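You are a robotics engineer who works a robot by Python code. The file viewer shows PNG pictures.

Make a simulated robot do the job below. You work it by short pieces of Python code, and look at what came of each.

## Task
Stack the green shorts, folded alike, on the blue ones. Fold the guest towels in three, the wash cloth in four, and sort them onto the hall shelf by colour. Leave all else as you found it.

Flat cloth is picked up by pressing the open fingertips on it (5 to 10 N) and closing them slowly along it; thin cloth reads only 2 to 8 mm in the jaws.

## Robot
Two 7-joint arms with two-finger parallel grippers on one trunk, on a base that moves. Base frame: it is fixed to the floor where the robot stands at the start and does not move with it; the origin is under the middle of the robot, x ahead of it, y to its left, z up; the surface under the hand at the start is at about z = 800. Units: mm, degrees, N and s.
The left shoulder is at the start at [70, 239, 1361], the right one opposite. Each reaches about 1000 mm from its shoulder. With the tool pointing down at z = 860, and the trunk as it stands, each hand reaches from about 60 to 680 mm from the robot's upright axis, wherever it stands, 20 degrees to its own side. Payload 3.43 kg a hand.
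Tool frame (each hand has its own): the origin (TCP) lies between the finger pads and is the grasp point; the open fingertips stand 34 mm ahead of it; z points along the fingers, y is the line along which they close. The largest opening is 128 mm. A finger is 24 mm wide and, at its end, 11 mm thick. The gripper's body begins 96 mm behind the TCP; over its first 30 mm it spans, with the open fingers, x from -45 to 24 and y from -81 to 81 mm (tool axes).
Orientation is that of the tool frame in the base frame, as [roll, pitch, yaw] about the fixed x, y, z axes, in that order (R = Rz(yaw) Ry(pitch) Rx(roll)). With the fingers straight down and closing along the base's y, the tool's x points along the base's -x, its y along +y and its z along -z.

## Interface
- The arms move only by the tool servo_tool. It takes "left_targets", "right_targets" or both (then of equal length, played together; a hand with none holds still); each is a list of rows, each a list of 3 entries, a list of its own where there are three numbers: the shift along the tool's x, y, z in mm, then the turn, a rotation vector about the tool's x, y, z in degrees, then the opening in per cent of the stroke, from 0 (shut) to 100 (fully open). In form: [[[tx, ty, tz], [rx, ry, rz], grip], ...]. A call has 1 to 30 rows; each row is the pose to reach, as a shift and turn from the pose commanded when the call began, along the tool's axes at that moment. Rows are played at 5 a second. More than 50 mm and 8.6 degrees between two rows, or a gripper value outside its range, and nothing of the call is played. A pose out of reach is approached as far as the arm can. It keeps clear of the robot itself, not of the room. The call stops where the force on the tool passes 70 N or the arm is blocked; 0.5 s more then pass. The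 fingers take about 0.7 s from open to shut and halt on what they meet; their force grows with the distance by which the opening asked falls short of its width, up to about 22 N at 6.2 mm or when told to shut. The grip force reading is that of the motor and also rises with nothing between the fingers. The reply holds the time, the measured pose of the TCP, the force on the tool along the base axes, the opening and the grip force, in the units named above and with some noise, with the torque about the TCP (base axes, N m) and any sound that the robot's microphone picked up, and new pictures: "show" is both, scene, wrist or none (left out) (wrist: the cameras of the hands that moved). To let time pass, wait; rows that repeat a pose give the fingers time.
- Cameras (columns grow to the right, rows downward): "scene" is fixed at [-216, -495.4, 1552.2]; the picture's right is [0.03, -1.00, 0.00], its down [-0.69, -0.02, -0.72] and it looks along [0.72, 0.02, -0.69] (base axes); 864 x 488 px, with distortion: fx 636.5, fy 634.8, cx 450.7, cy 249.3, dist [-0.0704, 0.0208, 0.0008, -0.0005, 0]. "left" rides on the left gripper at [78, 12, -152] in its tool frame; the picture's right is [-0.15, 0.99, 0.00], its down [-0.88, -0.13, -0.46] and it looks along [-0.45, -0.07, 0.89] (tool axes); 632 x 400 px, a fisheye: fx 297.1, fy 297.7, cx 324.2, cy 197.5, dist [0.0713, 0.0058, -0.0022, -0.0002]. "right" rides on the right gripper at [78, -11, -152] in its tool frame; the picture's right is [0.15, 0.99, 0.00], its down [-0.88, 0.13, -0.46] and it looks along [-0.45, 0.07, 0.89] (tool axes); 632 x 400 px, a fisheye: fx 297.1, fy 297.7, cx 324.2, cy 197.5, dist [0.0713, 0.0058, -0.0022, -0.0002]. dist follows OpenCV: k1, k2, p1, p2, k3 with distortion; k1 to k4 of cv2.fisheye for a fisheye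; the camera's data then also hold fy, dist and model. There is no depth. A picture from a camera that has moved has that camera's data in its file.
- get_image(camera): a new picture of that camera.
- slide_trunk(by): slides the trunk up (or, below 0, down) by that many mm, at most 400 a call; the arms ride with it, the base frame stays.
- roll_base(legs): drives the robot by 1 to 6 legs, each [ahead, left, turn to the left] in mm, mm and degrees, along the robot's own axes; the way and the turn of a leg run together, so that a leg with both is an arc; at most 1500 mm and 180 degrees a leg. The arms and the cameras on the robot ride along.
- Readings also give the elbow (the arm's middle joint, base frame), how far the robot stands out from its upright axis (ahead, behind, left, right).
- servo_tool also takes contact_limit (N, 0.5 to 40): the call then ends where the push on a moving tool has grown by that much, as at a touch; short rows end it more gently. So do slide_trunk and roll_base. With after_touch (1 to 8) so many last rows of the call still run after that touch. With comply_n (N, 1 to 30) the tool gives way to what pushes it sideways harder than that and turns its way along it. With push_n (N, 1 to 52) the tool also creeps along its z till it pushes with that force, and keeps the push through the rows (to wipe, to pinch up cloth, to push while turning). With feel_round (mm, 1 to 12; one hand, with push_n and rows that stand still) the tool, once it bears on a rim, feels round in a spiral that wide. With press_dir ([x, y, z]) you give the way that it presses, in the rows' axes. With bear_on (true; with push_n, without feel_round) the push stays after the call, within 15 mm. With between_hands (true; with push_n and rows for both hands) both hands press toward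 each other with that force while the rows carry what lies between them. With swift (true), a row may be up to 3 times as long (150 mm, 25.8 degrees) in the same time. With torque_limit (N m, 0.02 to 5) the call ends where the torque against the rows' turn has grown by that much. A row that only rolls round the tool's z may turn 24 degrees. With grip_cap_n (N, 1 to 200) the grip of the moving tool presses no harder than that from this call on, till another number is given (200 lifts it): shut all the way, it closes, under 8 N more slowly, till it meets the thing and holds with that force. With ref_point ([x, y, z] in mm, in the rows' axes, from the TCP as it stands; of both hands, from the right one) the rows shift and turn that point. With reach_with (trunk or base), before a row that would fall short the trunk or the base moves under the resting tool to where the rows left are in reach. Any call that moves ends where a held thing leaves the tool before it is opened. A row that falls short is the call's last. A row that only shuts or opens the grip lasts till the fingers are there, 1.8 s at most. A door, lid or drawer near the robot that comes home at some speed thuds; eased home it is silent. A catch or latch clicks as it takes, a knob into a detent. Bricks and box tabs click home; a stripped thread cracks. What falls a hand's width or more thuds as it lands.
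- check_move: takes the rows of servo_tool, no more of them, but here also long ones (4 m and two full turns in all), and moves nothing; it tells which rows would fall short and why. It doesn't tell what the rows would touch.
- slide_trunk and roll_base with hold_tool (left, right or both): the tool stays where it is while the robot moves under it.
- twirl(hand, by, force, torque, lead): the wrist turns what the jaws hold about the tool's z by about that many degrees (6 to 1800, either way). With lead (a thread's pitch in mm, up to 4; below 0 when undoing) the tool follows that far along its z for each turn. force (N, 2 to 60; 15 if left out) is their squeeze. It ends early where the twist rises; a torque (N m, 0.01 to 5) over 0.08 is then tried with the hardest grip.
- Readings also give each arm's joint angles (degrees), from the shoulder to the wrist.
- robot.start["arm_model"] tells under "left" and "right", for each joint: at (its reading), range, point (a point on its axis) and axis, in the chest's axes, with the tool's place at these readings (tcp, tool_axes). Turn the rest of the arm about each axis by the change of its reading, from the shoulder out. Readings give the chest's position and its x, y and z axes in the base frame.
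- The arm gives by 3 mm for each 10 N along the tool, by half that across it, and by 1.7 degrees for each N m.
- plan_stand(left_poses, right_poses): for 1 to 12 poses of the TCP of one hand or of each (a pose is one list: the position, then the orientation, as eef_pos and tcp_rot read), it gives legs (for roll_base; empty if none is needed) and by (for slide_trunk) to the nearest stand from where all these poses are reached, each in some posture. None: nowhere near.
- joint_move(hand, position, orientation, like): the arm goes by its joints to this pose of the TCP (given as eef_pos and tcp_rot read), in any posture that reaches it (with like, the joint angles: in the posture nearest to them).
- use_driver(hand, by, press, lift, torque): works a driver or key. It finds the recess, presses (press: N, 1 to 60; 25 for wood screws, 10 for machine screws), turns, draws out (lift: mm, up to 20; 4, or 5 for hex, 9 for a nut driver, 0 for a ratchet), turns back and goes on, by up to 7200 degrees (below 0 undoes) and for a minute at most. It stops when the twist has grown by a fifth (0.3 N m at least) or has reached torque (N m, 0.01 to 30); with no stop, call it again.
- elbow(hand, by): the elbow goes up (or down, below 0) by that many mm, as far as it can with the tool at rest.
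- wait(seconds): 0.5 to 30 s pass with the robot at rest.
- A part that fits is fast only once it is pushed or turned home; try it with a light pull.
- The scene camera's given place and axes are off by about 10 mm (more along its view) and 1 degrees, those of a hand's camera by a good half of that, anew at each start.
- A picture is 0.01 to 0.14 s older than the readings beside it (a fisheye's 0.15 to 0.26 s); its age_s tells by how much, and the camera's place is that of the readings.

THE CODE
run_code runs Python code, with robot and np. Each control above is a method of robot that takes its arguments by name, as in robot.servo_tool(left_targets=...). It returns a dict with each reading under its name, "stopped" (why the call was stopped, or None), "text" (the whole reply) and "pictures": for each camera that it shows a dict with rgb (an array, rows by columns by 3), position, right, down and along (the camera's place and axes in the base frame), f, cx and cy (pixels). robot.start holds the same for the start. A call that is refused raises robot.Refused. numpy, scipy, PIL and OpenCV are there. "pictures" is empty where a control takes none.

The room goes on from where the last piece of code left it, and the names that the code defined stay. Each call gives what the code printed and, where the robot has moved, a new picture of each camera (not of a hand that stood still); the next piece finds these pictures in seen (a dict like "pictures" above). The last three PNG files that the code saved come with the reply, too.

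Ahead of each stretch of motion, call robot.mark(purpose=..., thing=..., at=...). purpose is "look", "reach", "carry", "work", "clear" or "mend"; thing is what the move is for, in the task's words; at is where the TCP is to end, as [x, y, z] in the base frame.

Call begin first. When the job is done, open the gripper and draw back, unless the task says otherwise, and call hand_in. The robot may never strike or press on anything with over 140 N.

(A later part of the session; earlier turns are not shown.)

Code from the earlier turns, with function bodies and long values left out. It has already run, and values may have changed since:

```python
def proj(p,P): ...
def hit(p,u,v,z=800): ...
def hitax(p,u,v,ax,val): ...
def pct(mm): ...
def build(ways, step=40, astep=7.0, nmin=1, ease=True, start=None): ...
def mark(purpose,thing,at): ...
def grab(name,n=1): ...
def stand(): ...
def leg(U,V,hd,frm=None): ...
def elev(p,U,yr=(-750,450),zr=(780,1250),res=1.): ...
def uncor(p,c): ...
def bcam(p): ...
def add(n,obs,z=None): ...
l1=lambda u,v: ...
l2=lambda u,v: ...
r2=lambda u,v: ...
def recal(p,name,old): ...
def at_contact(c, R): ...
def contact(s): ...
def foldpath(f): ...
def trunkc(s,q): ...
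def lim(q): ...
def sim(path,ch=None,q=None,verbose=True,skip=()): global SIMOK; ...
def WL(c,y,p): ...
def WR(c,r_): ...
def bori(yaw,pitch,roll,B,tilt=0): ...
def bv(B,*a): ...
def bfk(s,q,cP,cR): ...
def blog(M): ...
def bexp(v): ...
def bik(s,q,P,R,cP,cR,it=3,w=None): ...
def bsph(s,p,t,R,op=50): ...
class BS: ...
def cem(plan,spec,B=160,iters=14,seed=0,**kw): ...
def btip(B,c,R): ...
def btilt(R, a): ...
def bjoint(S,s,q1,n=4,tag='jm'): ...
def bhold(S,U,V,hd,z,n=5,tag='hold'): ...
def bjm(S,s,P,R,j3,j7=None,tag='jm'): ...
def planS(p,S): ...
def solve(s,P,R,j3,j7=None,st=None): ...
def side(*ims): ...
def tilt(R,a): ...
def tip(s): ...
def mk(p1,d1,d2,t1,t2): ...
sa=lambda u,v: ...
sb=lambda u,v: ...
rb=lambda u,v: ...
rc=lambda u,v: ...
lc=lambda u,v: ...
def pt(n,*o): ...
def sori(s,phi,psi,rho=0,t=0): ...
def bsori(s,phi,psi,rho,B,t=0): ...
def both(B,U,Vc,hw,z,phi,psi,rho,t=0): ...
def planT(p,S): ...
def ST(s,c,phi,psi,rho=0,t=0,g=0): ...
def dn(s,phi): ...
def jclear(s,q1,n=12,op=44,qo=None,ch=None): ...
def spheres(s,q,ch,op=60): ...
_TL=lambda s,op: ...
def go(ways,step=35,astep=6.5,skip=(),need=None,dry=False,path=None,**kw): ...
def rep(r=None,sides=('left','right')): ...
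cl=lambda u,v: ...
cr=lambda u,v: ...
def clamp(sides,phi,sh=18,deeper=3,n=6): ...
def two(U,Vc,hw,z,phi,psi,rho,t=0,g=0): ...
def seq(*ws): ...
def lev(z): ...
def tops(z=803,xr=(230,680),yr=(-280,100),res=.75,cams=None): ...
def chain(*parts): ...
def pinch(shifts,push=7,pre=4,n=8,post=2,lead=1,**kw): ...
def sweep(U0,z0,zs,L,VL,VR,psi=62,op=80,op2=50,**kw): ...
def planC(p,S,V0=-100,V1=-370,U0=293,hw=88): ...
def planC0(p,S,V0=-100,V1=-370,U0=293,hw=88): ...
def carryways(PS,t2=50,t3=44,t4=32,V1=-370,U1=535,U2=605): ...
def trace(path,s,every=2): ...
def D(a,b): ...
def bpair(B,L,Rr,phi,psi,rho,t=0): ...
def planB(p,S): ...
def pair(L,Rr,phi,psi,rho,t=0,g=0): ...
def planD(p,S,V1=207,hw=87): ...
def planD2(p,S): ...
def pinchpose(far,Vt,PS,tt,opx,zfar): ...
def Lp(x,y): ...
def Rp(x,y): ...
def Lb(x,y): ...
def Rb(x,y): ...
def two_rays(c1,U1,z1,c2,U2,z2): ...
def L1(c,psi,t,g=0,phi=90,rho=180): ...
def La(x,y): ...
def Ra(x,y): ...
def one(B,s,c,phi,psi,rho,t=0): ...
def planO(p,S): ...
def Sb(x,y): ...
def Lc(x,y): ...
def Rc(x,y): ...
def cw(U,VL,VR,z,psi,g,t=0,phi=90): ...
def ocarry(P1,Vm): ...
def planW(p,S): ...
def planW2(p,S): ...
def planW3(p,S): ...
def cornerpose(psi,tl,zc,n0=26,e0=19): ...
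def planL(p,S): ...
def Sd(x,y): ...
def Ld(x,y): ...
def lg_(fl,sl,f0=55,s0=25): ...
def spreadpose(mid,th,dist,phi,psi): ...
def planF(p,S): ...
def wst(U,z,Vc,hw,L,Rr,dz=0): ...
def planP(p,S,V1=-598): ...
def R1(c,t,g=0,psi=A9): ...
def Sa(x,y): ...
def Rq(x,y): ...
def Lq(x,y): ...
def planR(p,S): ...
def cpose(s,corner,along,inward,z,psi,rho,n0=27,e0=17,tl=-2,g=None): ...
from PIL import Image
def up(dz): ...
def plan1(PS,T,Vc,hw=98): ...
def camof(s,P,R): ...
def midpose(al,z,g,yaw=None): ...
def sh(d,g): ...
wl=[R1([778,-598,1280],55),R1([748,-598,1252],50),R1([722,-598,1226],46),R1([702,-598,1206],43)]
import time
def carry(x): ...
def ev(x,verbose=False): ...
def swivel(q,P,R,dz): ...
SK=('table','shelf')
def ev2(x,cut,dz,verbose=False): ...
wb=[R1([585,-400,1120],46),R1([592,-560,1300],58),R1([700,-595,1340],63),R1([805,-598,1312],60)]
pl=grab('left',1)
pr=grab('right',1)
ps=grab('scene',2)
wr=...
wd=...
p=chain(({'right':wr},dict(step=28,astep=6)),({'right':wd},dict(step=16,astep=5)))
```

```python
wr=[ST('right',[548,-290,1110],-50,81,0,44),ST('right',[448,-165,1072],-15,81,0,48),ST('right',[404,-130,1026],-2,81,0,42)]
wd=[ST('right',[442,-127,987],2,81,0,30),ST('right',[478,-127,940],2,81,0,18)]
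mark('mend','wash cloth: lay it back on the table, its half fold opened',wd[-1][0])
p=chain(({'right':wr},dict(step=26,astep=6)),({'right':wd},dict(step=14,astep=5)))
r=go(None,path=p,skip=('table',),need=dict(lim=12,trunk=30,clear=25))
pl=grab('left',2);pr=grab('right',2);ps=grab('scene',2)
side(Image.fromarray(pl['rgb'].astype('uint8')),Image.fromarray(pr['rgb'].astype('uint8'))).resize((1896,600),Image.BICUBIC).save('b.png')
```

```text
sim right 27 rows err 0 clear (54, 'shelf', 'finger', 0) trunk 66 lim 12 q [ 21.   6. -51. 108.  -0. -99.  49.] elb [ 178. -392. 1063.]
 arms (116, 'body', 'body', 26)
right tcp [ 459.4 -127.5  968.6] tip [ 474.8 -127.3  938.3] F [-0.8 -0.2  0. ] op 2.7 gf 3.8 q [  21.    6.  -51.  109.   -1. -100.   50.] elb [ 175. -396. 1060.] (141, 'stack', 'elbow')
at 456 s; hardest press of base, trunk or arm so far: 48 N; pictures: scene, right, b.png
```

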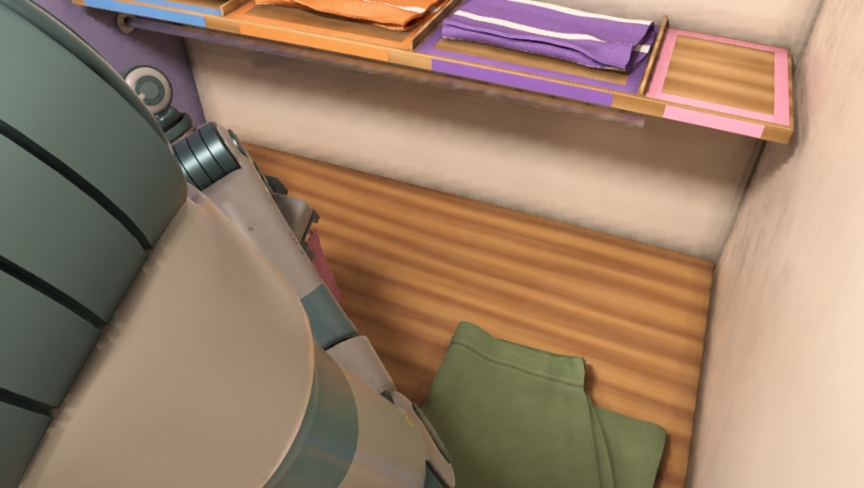

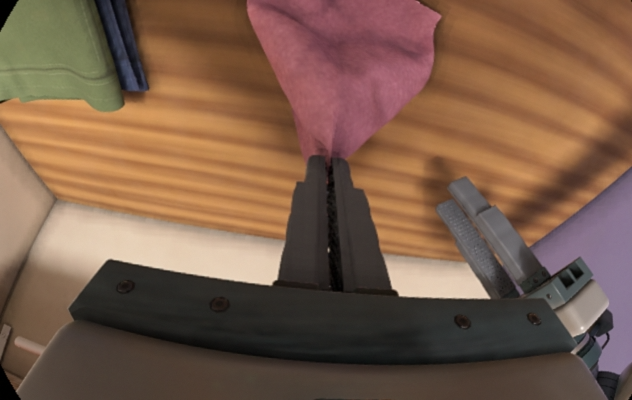

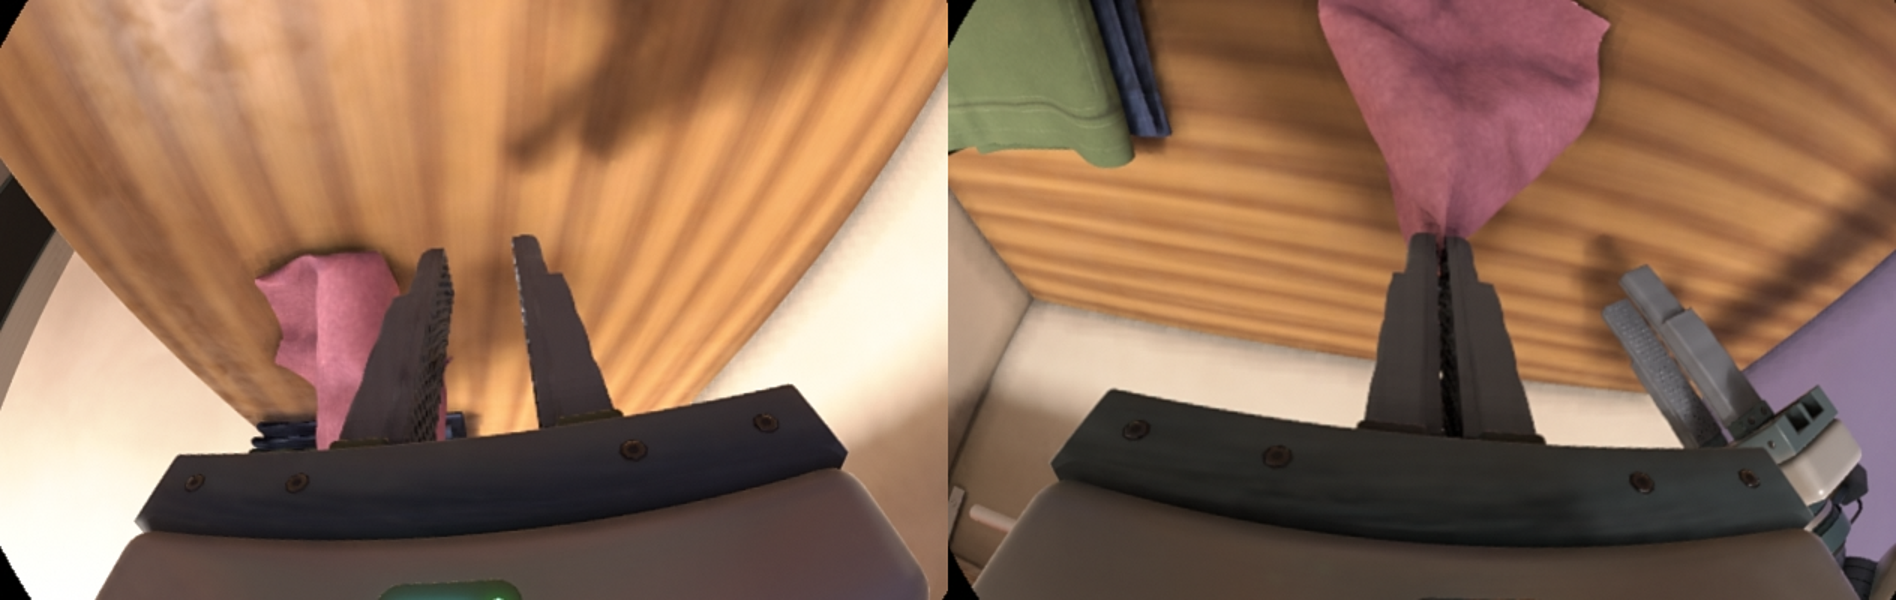

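```python
tops(z=803,xr=(260,600),yr=(-300,40),res=.5,cams=(pl,pr))
b=Image.fromarray(pl['rgb'].astype('uint8')).crop((150,140,330,310)).resize((900,850),Image.BICUBIC)
b.save('b.png')
```

```text
at 456 s; hardest press of base, trunk or arm so far: 48 N; pictures: a.png, b.png
```

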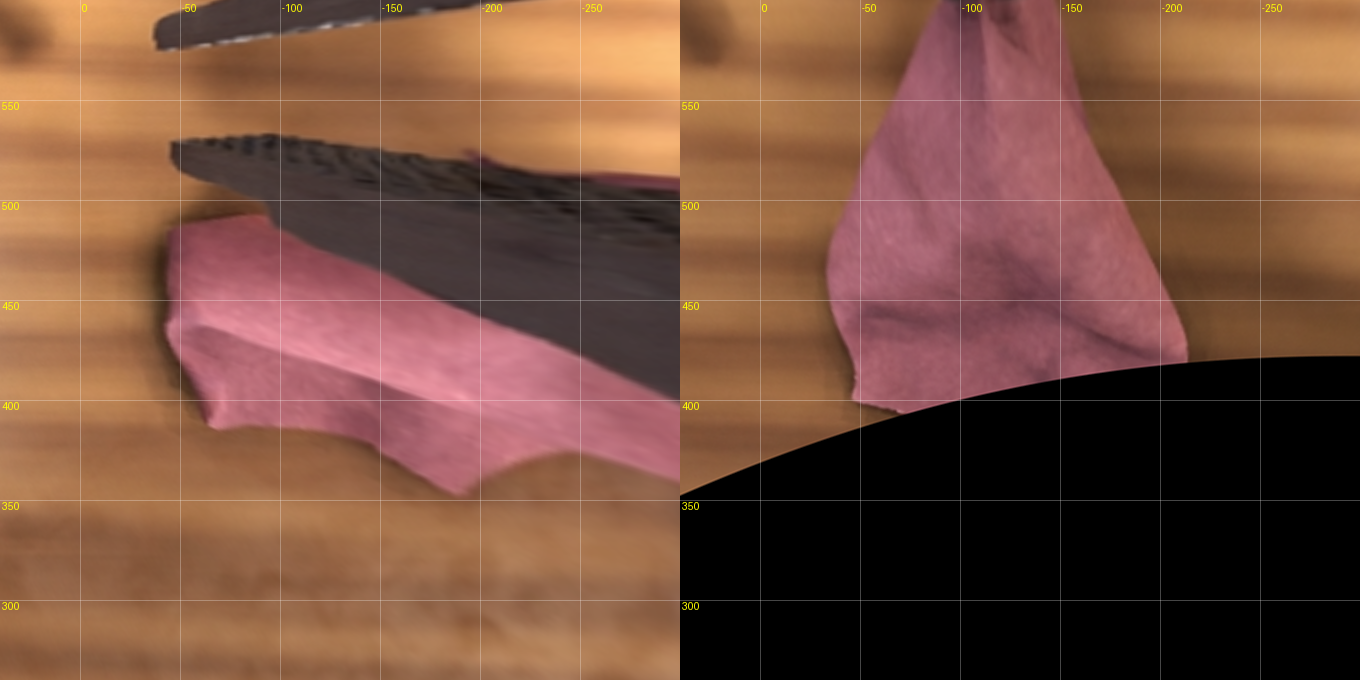

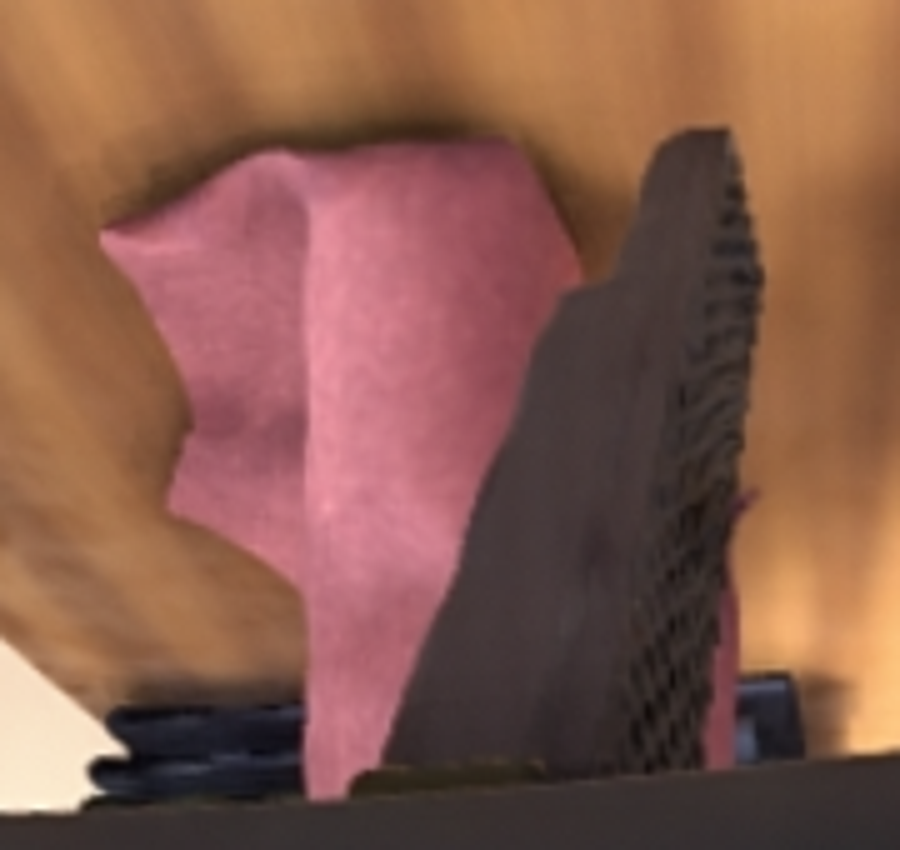

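```python
wd=[ST('right',[476,-127,880],2,81,0,8),ST('right',[466,-127,822],2,81,0,0)]
mark('mend','wash cloth: lay it back on the table',wd[-1][0])
r=go({'right':wd},step=13,astep=4,skip=('table',),need=dict(lim=12,trunk=30,clear=25))
pl=grab('left',2);pr=grab('right',2);ps=grab('scene',2)
tops(z=804,xr=(300,600),yr=(-300,40),res=.5,cams=(pl,pr))
b=Image.fromarray(pl['rgb'].astype('uint8')).crop((120,110,360,320)).resize((914,800),Image.BICUBIC)
a=Image.fromarray(pr['rgb'].astype('uint8')).crop((150,0,510,280)).resize((1028,800),Image.BICUBIC)
side(b,a).save('b.png')
```

```text
sim right 10 rows err 0 clear (141, 'stack', 'elbow', 0) trunk 95 lim 16 q [ 22.   3. -47.  86.  12. -93.  44.] elb [ 186. -368. 1066.]
 arms (95, 'body', 'body', 6)
right tcp [ 461.5 -126.4  856.9] tip [ 466.9 -126.4  823.3] F [0.1 0.9 0.3] op 2.7 gf 3.4 q [ 22.   3. -47.  87.  11. -93.  45.] elb [ 188. -371. 1065.] (143, 'stack', 'elbow')
at 459 s; hardest press of base, trunk or arm so far: 48 N; pictures: scene, right, a.png, b.png
```

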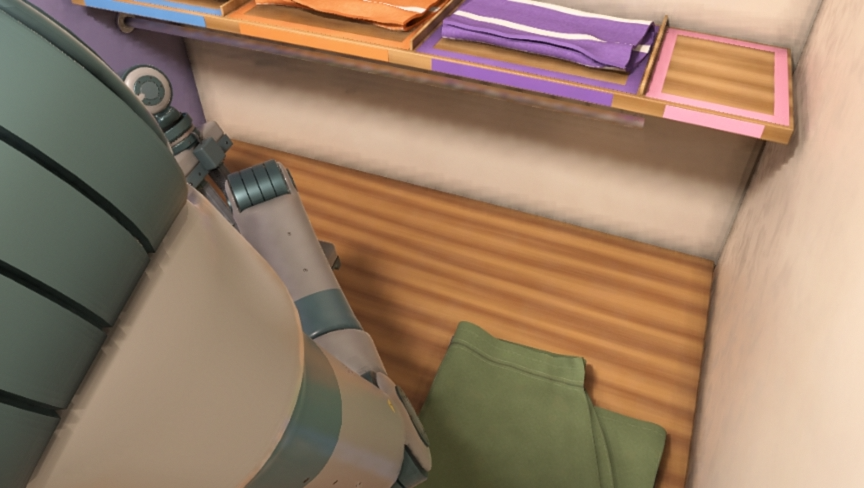

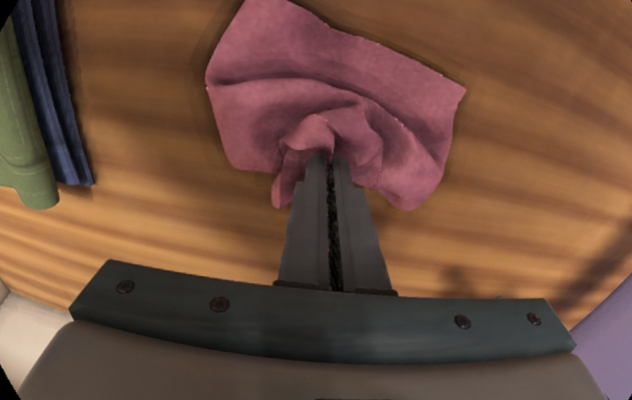

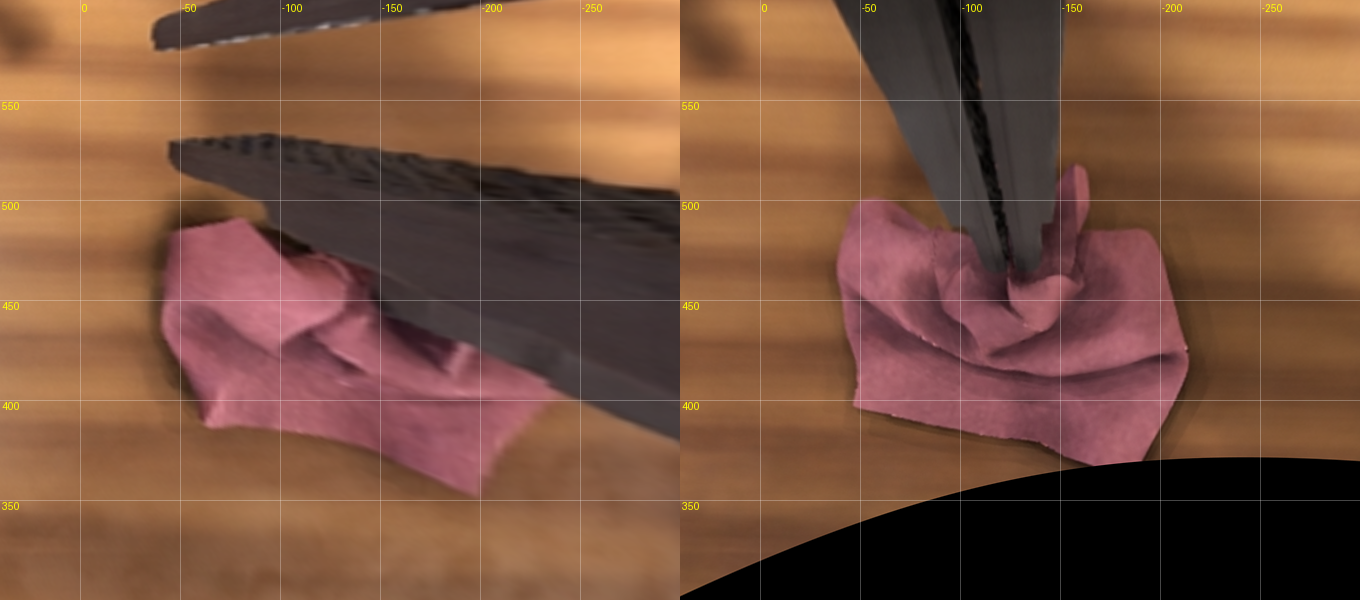

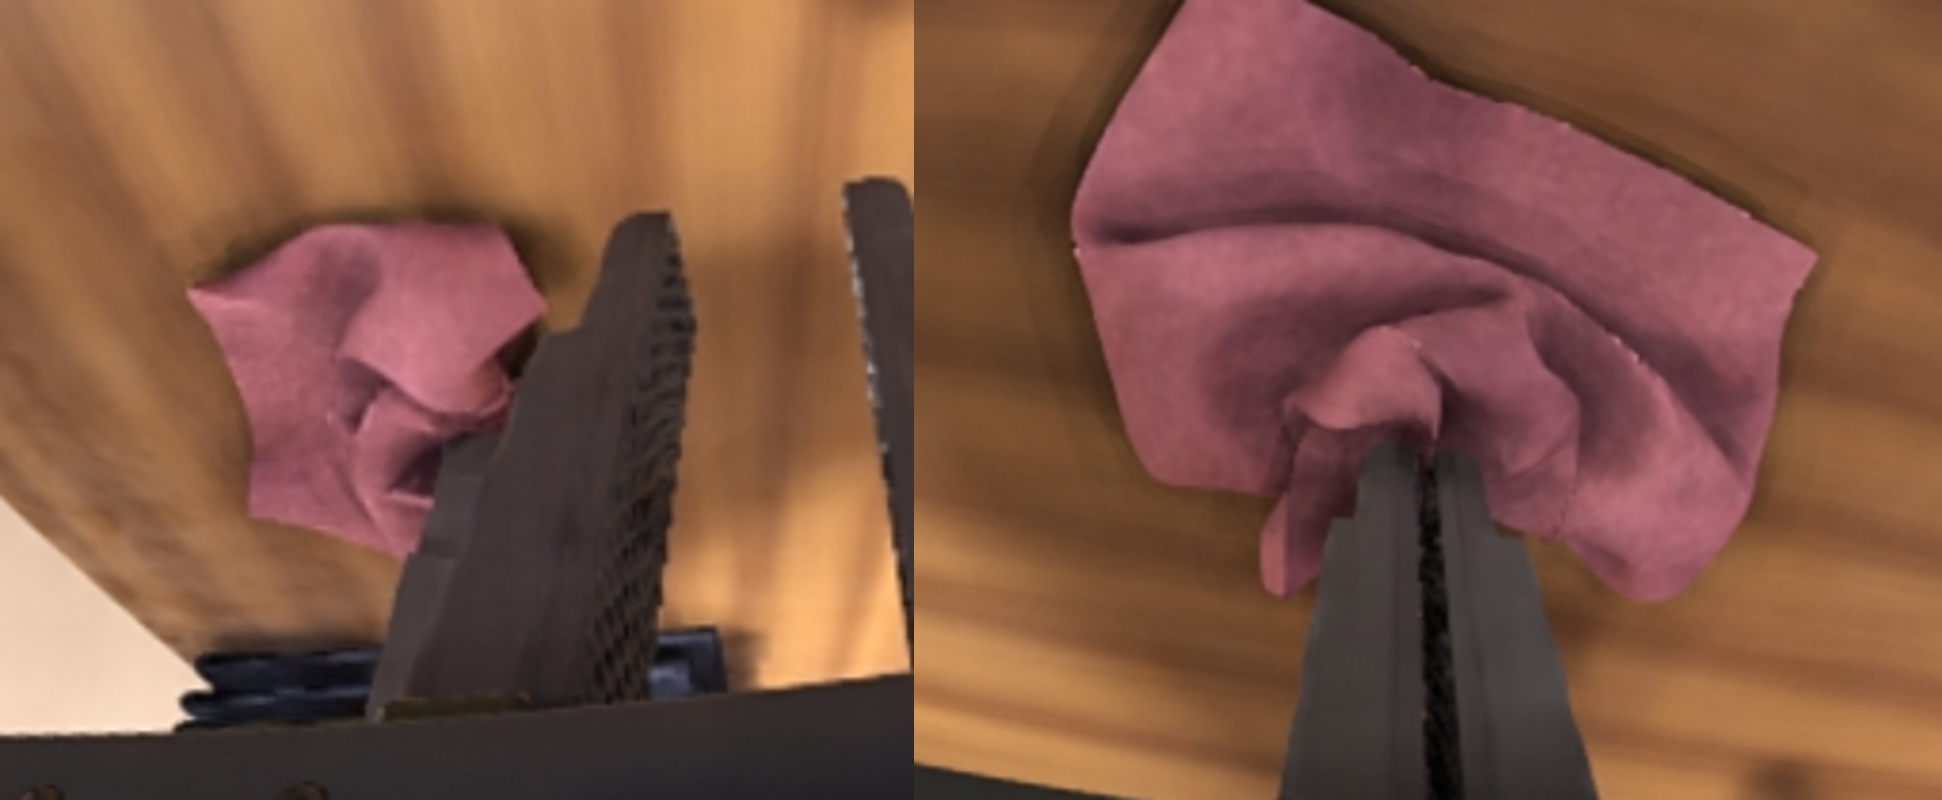

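```python
wu=[ST('right',[474,-95,930],2,81,0,14),ST('right',[486,-30,1046],2,81,0,38)]
wd=[ST('right',[484,-62,988],2,81,0,27),ST('right',[478,-110,928],2,81,0,15),ST('right',[470,-178,872],2,81,0,6),ST('right',[462,-236,838],2,81,0,1),ST('right',[458,-266,824],2,81,0,0)]
p=chain(({'right':wu},dict(step=24,astep=6)),({'right':wd},dict(step=20,astep=5)))
sim(p,skip=('table',)); trace(p,'right')
```

```text
sim right 29 rows err 0 clear (53, 'stack', 'finger', 28) trunk 80 lim 13 q [ 18.  18. -41.  97.  20. -92.  39.] elb [ 155. -482. 1070.]
 arms (43, 'body', 'finger', 10)
0 [ 468. -124.  835.] [ 22.   3. -47.  89.  11. -94.  45.] 21
2 [ 471. -112.  882.] [ 22.   3. -49.  97.   6. -97.  48.] 18
4 [474. -96. 927.] [  23.    2.  -51.  103.    2. -100.   50.] 15
6 [478. -76. 971.] [  23.    1.  -55.  108.   -6. -101.   52.] 14
8 [ 483.  -52. 1014.] [  25.   -0.  -60.  110.  -14. -102.   54.] 13
10 [ 486.  -30. 1046.] [  26.   -2.  -64.  111.  -20. -102.   56.] 13
12 [ 486.  -44. 1019.] [  25.   -1.  -61.  110.  -16. -101.   55.] 14
14 [484. -64. 984.] [  24.    1.  -57.  108.   -9. -101.   53.] 14
16 [481. -88. 952.] [  23.    3.  -54.  106.   -3. -100.   52.] 15
18 [ 478. -114.  924.] [ 22.   5. -51. 104.   3. -99.  50.] 16
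20 [ 474. -143.  898.] [ 21.   8. -48. 102.   7. -98.  48.] 17
22 [ 470. -174.  875.] [ 21.  10. -46. 101.  11. -96.  46.] 19
24 [ 466. -207.  854.] [ 20.  13. -44.  99.  15. -95.  43.] 20
26 [ 461. -240.  836.] [ 19.  16. -42.  98.  18. -93.  41.] 22
28 [ 458. -266.  824.] [ 18.  18. -41.  97.  20. -92.  39.] 23
at 459 s; hardest press of base, trunk or arm so far: 48 N; pictures: none, as the robot has not moved
```

```python
wu=[ST('right',[472,-95,930],2,81,0,14),ST('right',[480,-32,1046],2,81,0,38)]
wd=[ST('right',[480,-62,988],2,81,0,27),ST('right',[476,-110,928],2,81,0,15),ST('right',[468,-176,872],2,81,0,6),ST('right',[460,-232,838],2,81,0,1),ST('right',[456,-260,825],2,81,0,0)]
mark('mend','wash cloth: trail it sideways to free its corners',wd[-1][0])
p=chain(({'right':wu},dict(step=24,astep=6)),({'right':wd},dict(step=20,astep=5)))
r=go(None,path=p,skip=('table',),need=dict(lim=12,trunk=30,clear=25))
pl=grab('left',2);pr=grab('right',2);ps=grab('scene',2)
tops(z=804,xr=(280,600),yr=(-320,40),res=.55)
b=Image.fromarray(pl['rgb'].astype('uint8')).crop((120,110,360,320)).resize((914,800),Image.BICUBIC)
a=Image.fromarray(pr['rgb'].astype('uint8')).crop((250,0,610,280)).resize((1028,800),Image.BICUBIC)
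side(b,a).save('b.png')
```

```text
sim right 28 rows err 0 clear (59, 'stack', 'finger', 27) trunk 80 lim 12 q [ 18.  18. -41.  97.  20. -92.  40.] elb [ 155. -478. 1069.]
 arms (46, 'body', 'finger', 10)
right tcp [ 449.3 -262.5  858.1] tip [ 454.5 -262.2  824.5] F [ 0.7 -0.8  1. ] op 2.7 gf 3.7 q [ 18.  18. -41.  98.  19. -93.  40.] elb [ 151. -483. 1065.] (56, 'stack', 'finger')
at 465 s; hardest press of base, trunk or arm so far: 48 N; pictures: scene, right, a.png, b.png
```

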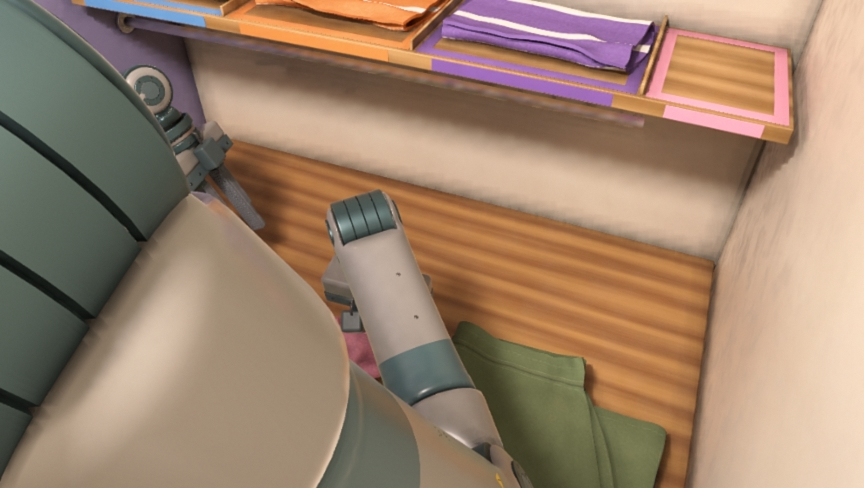

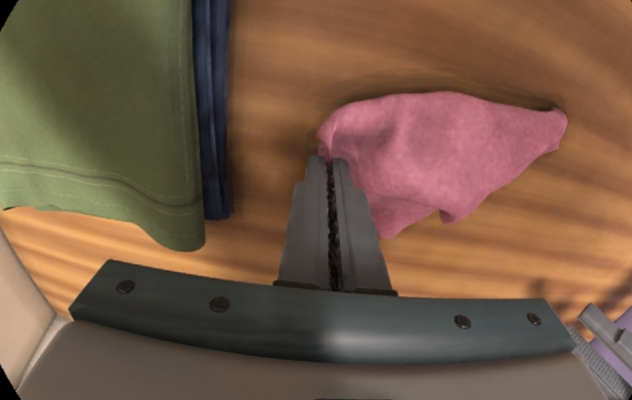

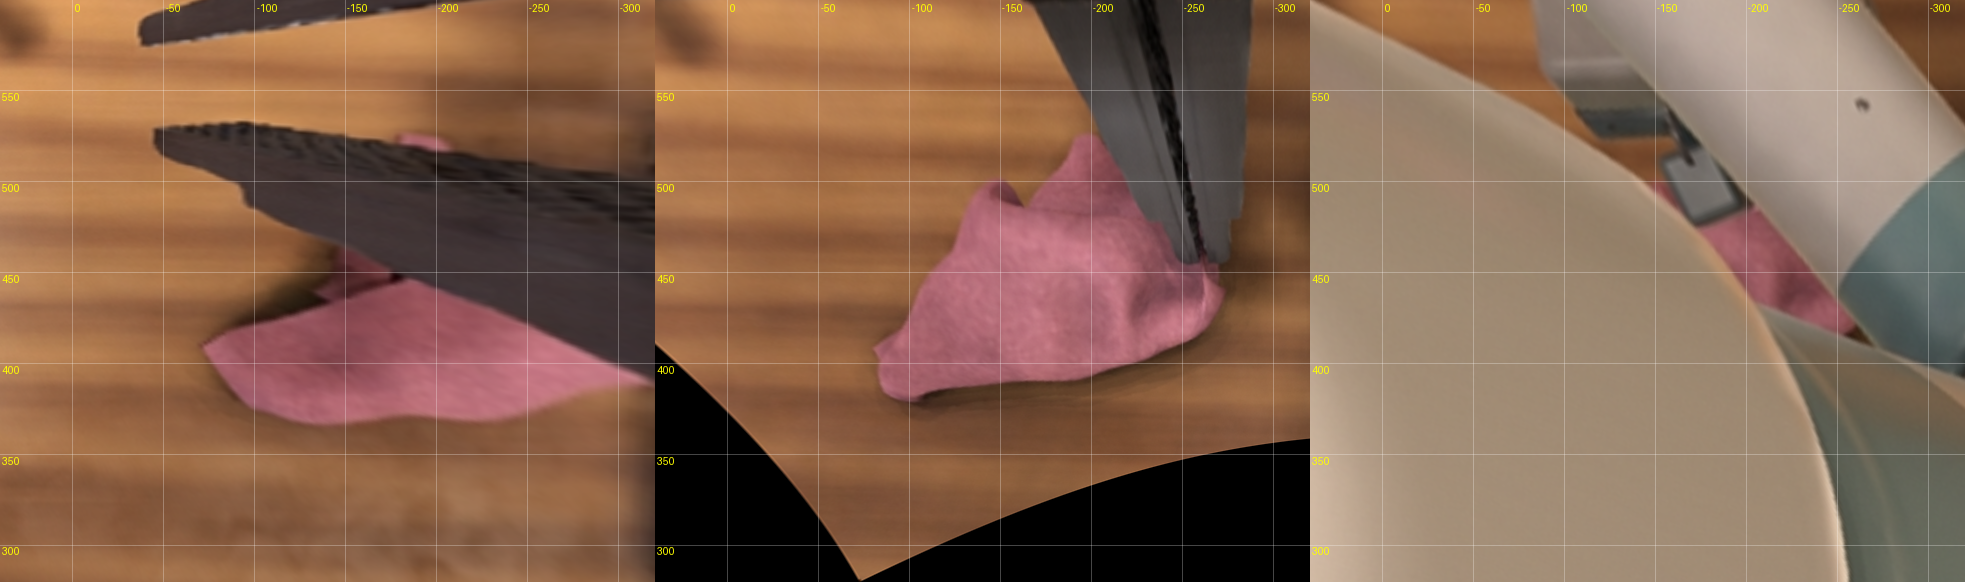

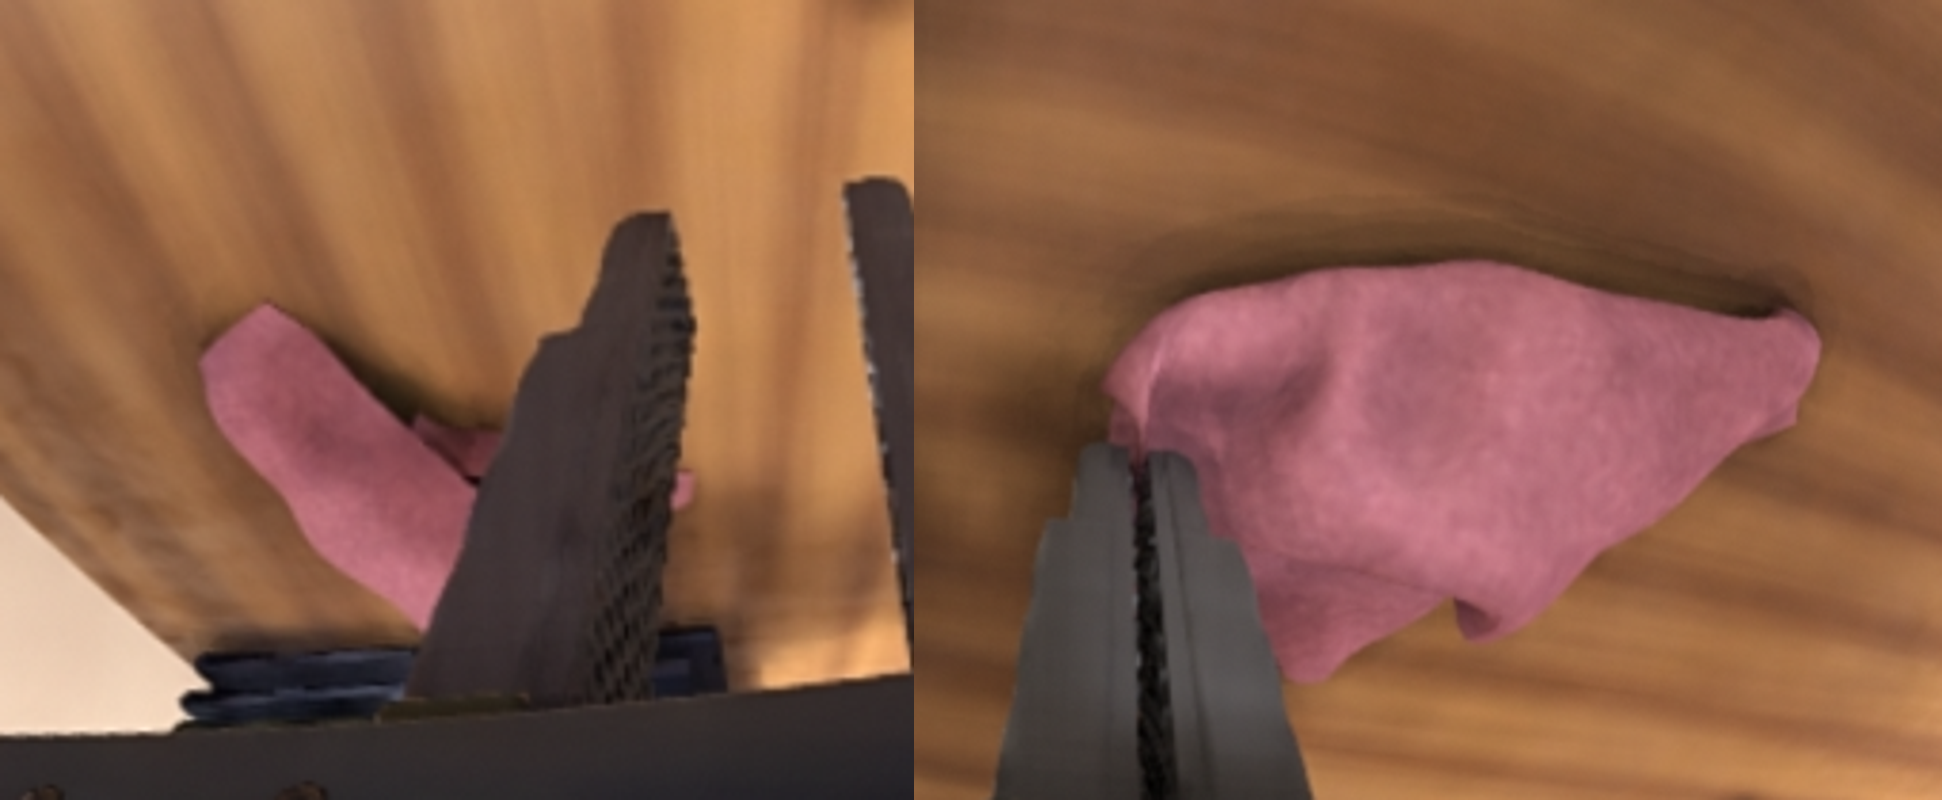

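```python
for ph,Vm,psiL,phL,tL in [(90,-215,35,90,0),(90,-230,30,80,0),(75,-220,35,90,0),(100,-230,40,80,10)]:
    print(ph,Vm,psiL,phL)
    W=[{'right':ST('right',[470,-245,930],ph*.35,81,0,14),'left':ST('left',[545,5,905],84,(63+psiL)/2,0,0,pct(36))},
       {'right':ST('right',[510,Vm,1070],ph,81,0,42),'left':ST('left',[515,-50,960],phL,psiL,0,tL,pct(44))},
       {'right':ST('right',[510,Vm,1070],ph,81,0,42),'left':ST('left',[515,Vm+10,950],phL,psiL,0,tL,pct(44))}]
    sim(build(seq(*W),step=25,astep=7),skip=('table',))
    c=camof('left',*W[1]['left'][:2]); print(c['position'].round(),np.round(proj(c,np.array([515,Vm+20,945.]))),np.round(proj(ps,np.array([515,Vm+20,945.]))))
```

```text
90 -215 35 90
 sim right 22 rows err 0 clear (25, 'rwall', 'elbow', 14) trunk 137 lim 14 q [ 43.  33. -68. 130.  15. -90. -16.] elb [ 266. -579. 1187.]
 sim left 22 rows err 0 clear (47, 'casing', 'elbow', 4) trunk 102 lim 24 q [ 22.   2. -17.  81.  60. -83. -71.] elb [ 192.  110. 1068.]
 arms (76, 'finger', 'finger', 21)
[ 527.  147. 1003.] [333. 188.] [359. 250.]
90 -230 30 80
 sim right 23 rows err 0 clear (11, 'rwall', 'elbow', 15) trunk 137 lim 14 q [ 42.  35. -67. 130.  16. -88. -17.] elb [ 258. -593. 1191.]
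 sim left 23 rows err 0 clear (47, 'casing', 'elbow', 3) trunk 83 lim 22 q [ 16.  -1. -14.  86.  57. -75. -67.] elb [ 148.   92. 1050.]
 arms (78, 'finger', 'finger', 22)
[492. 149. 985.] [310. 181.] [369. 253.]
75 -220 35 90
 sim right 21 rows err 0 clear (27, 'rwall', 'elbow', 13) trunk 137 lim 14 q [ 38.  33. -65. 130.  11. -90.  -5.] elb [ 246. -577. 1168.]
 sim left 21 rows err 0 clear (47, 'casing', 'elbow', 3) trunk 101 lim 24 q [ 22.   1. -18.  81.  60. -83. -70.] elb [ 193.  107. 1069.]
 arms (72, 'finger', 'finger', 20)
[ 527.  147. 1003.] [333. 188.] [363. 251.]
100 -230 40 80
 sim right 24 rows err 0 clear (8, 'rwall', 'elbow', 16) trunk 137 lim 14 q [ 45.  36. -69. 130.  18. -88. -25.] elb [ 269. -596. 1204.]
 sim left 24 rows err 0 clear (46, 'casing', 'elbow', 7) trunk 80 lim 22 q [ 14.  -1. -19.  94.  45. -74. -65.] elb [ 137.   93. 1046.]
 arms (75, 'finger', 'finger', 23)
[ 483.  142. 1015.] [310. 204.] [369. 253.]
at 465 s; hardest press of base, trunk or arm so far: 48 N; pictures: none, as the robot has not moved
```

```python
for ph,Um,Vm,zm,psiL,phL,tR in [(60,490,-150,1060,38,100,42),(75,490,-150,1060,38,95,42),(80,500,-140,1060,38,90,38),(70,500,-130,1060,40,95,42)]:
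    print(ph,Vm,psiL,phL)
    W=[{'right':ST('right',[470,-200,930],ph*.3,81,0,14),'left':ST('left',[535,30,905],88,(63+psiL)/2,0,0,pct(36))},
       {'right':ST('right',[Um,Vm,zm],ph,81,0,tR),'left':ST('left',[Um+15,Vm+130,zm-105],phL,psiL,0,0,pct(44))},
       {'right':ST('right',[Um,Vm,zm],ph,81,0,tR),'left':ST('left',[Um+5,Vm+10,zm-120],phL,psiL,0,0,pct(44))}]
    sim(build(seq(*W),step=25,astep=7),skip=('table',))
    c=camof('left',*W[1]['left'][:2]); print(c['position'].round(),np.round(proj(c,np.array([Um,Vm+20,zm-125.]))),np.round(proj(ps,np.array([Um,Vm+20,zm-125.]))))
```

```text
60 -150 38 100
 sim right 18 rows err 0 clear (64, 'stack', 'finger', 0) trunk 134 lim 14 q [ 36.  22. -69. 128.   0. -96.  11.] elb [ 253. -503. 1132.]
 sim left 18 rows err 0 clear (29, 'casing', 'elbow', 5) trunk 124 lim 17 q [ 24.   7. -18.  79.  65. -92. -78.] elb [ 206.  154. 1078.]
 arms (69, 'finger', 'finger', 17)
[ 551.  170. 1008.] [336. 183.] [310. 255.]
75 -150 38 95
 sim right 20 rows err 0 clear (64, 'stack', 'finger', 0) trunk 134 lim 14 q [ 40.  24. -72. 128.   6. -95.   0.] elb [ 273. -513. 1153.]
 sim left 20 rows err 0 clear (28, 'casing', 'elbow', 6) trunk 119 lim 20 q [ 22.   7. -17.  83.  64. -89. -74.] elb [ 188.  155. 1069.]
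 arms (70, 'finger', 'finger', 19)
[ 534.  173. 1008.] [326. 184.] [310. 255.]
80 -140 38 90
 sim right 20 rows err 0 clear (64, 'stack', 'finger', 0) trunk 135 lim 14 q [ 43.  22. -71. 124.  13. -96.  -5.] elb [ 291. -502. 1165.]
 sim left 20 rows err 0 clear (28, 'casing', 'elbow', 6) trunk 118 lim 22 q [ 20.   8. -15.  85.  62. -87. -71.] elb [ 178.  158. 1065.]
 arms (71, 'finger', 'finger', 19)
[ 527.  185. 1008.] [317. 185.] [308. 249.]
70 -130 40 95
 sim right 20 rows err 0 clear (63, 'stack', 'finger', 0) trunk 134 lim 14 q [ 40.  20. -72. 125.   4. -96.   4.] elb [ 277. -490. 1147.]
 sim left 20 rows err 0 clear (28, 'casing', 'elbow', 7) trunk 126 lim 19 q [ 23.   9. -16.  82.  63. -90. -74.] elb [ 196.  165. 1075.]
 arms (67, 'finger', 'finger', 19)
[ 544.  191. 1015.] [327. 188.] [301. 247.]
at 465 s; hardest press of base, trunk or arm so far: 48 N; pictures: none, as the robot has not moved
```

```python
W=[{'right':ST('right',[470,-205,930],22,81,0,14),'left':ST('left',[540,15,900],86,60,0,0,pct(36))},
   {'right':ST('right',[490,-160,1060],75,81,0,42),'left':ST('left',[508,-35,950],95,43,0,0,pct(44))}]
mark('mend','wash cloth: hold it up to take a corner with the other hand',W[-1]['right'][0])
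r=go(seq(*W),step=22,astep=6.5,skip=('table',),need=dict(lim=12,trunk=30,clear=28))
time.sleep(2)
pl=grab('left',1);pr=grab('right',1);ps=grab('scene',1)
b=Image.fromarray(pl['rgb'].astype('uint8')).crop((200,60,460,320)).resize((780,780),Image.BICUBIC)
a=Image.fromarray(pr['rgb'].astype('uint8')).crop((140,0,400,260)).resize((780,780),Image.BICUBIC)
c=Image.fromarray(ps['rgb'].astype('uint8')).crop((240,140,440,400)).resize((600,780),Image.BICUBIC)
side(b,a,c).save('b.png')
```

```text
sim right 16 rows err 0 clear (63, 'stack', 'finger', 0) trunk 135 lim 16 q [ 40.  25. -71. 128.   6. -95.  -0.] elb [ 268. -523. 1153.]
 sim left 16 rows err 0 clear (44, 'casing', 'elbow', 7) trunk 147 lim 20 q [ 23.  15. -13.  84.  66. -95. -76.] elb [ 195.  215. 1085.]
 arms (139, 'finger', 'finger', 15)
right tcp [ 468.7 -163.9 1084.3] tip [ 492.2 -158.7 1060.2] F [-0.3 -0.2  0.1] op 2.7 gf 4.2 q [ 40.  25. -72. 129.   6. -96.   0.] elb [ 271. -519. 1154.] (83, 'rwall', 'elbow')
left tcp [511.4 -12.8 973.5] tip [509.2 -37.6 950.3] F [-0.2  0.9  0.1] op 43.4 gf 0.1 q [ 23.  15. -12.  85.  66. -95. -76.] elb [ 193.  212. 1083.] (55, 'casing', 'elbow')
at 471 s; hardest press of base, trunk or arm so far: 48 N; pictures: scene, right, left
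```

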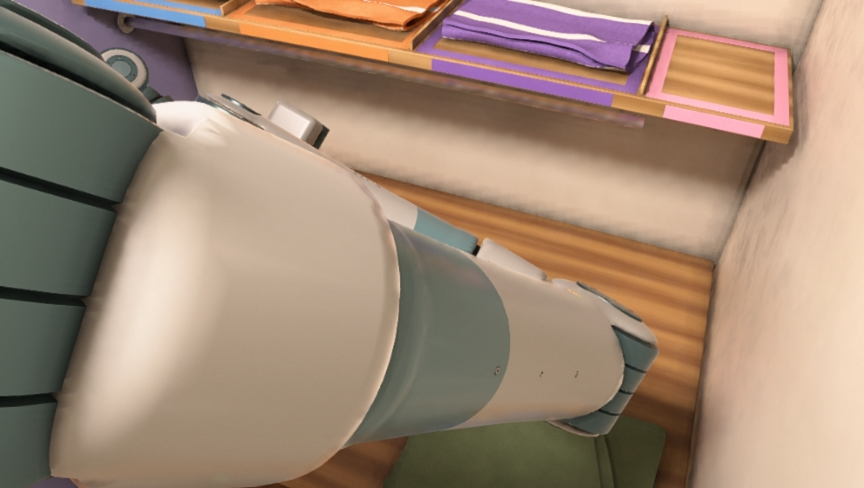

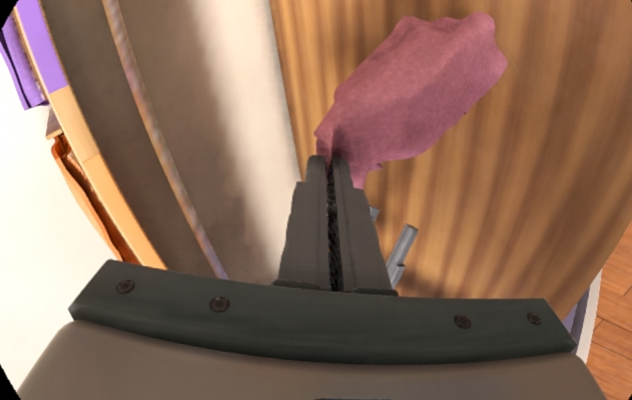

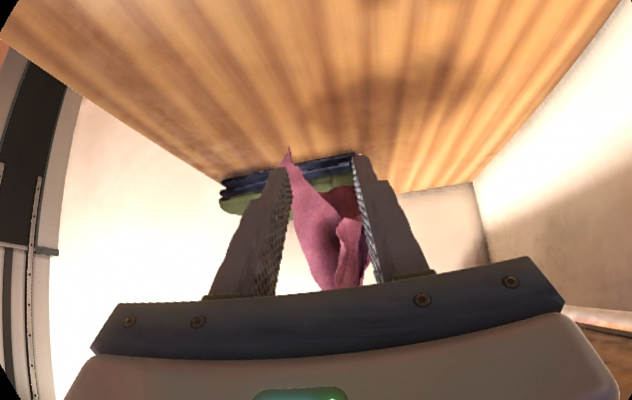

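```python
pl=grab('left',4);pr=grab('right',4)
b=Image.fromarray(pl['rgb'].astype('uint8')).crop((240,120,420,310)).resize((900,950),Image.BICUBIC).rotate(180)
a=Image.fromarray(pr['rgb'].astype('uint8')).crop((290,0,530,240)).resize((950,950),Image.BICUBIC)
side(b,a).save('b.png')
```

```text
at 471 s; hardest press of base, trunk or arm so far: 48 N; pictures: b.png
```

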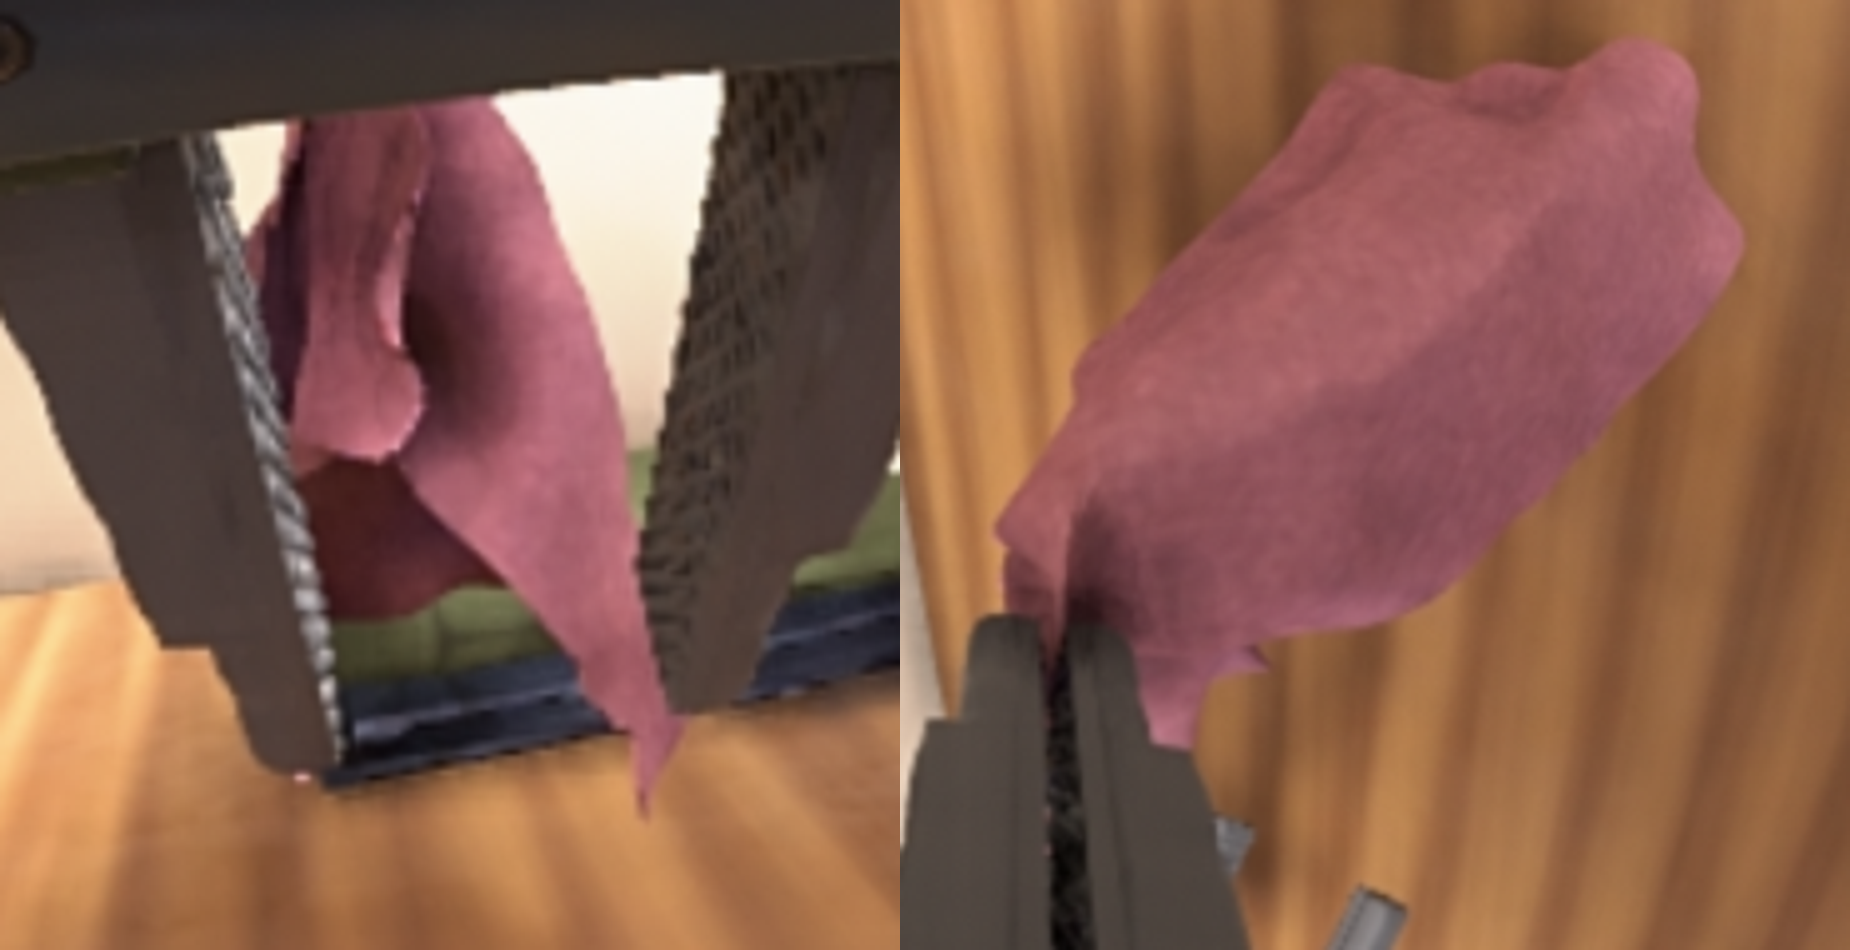

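```python
for uv in [(291,146),(359,154),(345,218)]:
    print([hitax(pl,*uv,1,V).round() for V in(-120,-150,-180)])
print([hit(pr,*uv,z).round() for uv in [(383,169),(492,18),(503,62),(405,17)] for z in (840,880)])
W0={'right':ST('right',[565,-135,1052],2,81,0,40),'left':ST('left',[560,45,900],86,62,0,0,pct(34))}
wd=[ST('right',[530,-130,998],2,81,0,30),ST('right',[478,-130,940],2,81,0,20),ST('right',[420,-130,885],2,81,0,10),ST('right',[372,-130,845],2,81,0,3),ST('right',[345,-130,828],2,81,0,0)]
W=[{'right':ST('right',[530,-150,1058],38,81,0,42),'left':ST('left',[540,15,920],90,55,0,0,pct(34))},W0]
p=chain((seq(*W),dict(step=22,astep=6.5)),(seq(*[{'right':w,'left':W0['left']} for w in wd]),dict(step=20,astep=5)))
sim(p,skip=('table',)); trace(p,'right')
```

```text
[array([ 468., -120.,  879.]), array([ 460., -150.,  863.]), array([ 452., -180.,  847.])]
[array([ 536., -120.,  901.]), array([ 535., -150.,  888.]), array([ 535., -180.,  875.])]
[array([ 514., -120.,  962.]), array([ 511., -150.,  956.]), array([ 508., -180.,  949.])]
[array([595., -16., 840.]), array([568., -46., 880.]), array([ 452., -242.,  840.]), array([ 442., -245.,  880.]), array([ 437., -199.,  840.]), array([ 429., -206.,  880.]), array([ 554., -239.,  840.]), array([ 531., -242.,  880.])]
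 sim right 29 rows err 0 clear (84, 'rwall', 'elbow', 0) trunk 78 lim 15 q [   9.    5.  -49.  104.    4. -100.   47.] elb [  89. -386. 1034.]
 sim left 29 rows err 0 clear (28, 'shelf', 'wrist', 12) trunk 147 lim 20 q [ 28.  18. -17.  79.  51. -92. -70.] elb [ 220.  232. 1104.]
 arms (140, 'finger', 'finger', 0)
0 [ 495. -158. 1060.] [ 40.  25. -71. 128.   5. -94.   2.] 16
2 [ 508. -156. 1060.] [ 36.  23. -67. 126.   2. -94.  10.] 18
4 [ 520. -153. 1059.] [ 33.  20. -64. 124.  -2. -93.  18.] 20
6 [ 533. -149. 1058.] [ 31.  17. -60. 121.  -5. -93.  26.] 22
8 [ 545. -145. 1056.] [ 29.  14. -57. 118.  -8. -93.  33.] 22
10 [ 556. -140. 1054.] [ 27.  10. -53. 115. -11. -93.  41.] 22
12 [ 565. -135. 1052.] [ 25.   7. -50. 113. -14. -92.  47.] 23
14 [ 548. -132. 1024.] [ 24.   6. -50. 112. -11. -94.  47.] 21
16 [ 523. -130.  990.] [ 22.   6. -49. 110.  -8. -96.  46.] 19
18 [ 495. -130.  958.] [ 20.   5. -49. 110.  -5. -97.  47.] 18
20 [ 466. -130.  928.] [ 18.   5. -49. 109.  -3. -98.  47.] 17
22 [ 435. -130.  899.] [ 15.   5. -48. 108.  -1. -99.  47.] 16
24 [ 404. -130.  871.] [  13.    5.  -48.  106.    1. -100.   47.] 15
26 [ 371. -130.  844.] [  11.    5.  -48.  105.    3. -100.   47.] 15
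28 [ 345. -130.  828.] [   9.    5.  -49.  104.    4. -100.   47.] 15
at 471 s; hardest press of base, trunk or arm so far: 48 N; pictures: none, as the robot has not moved
```

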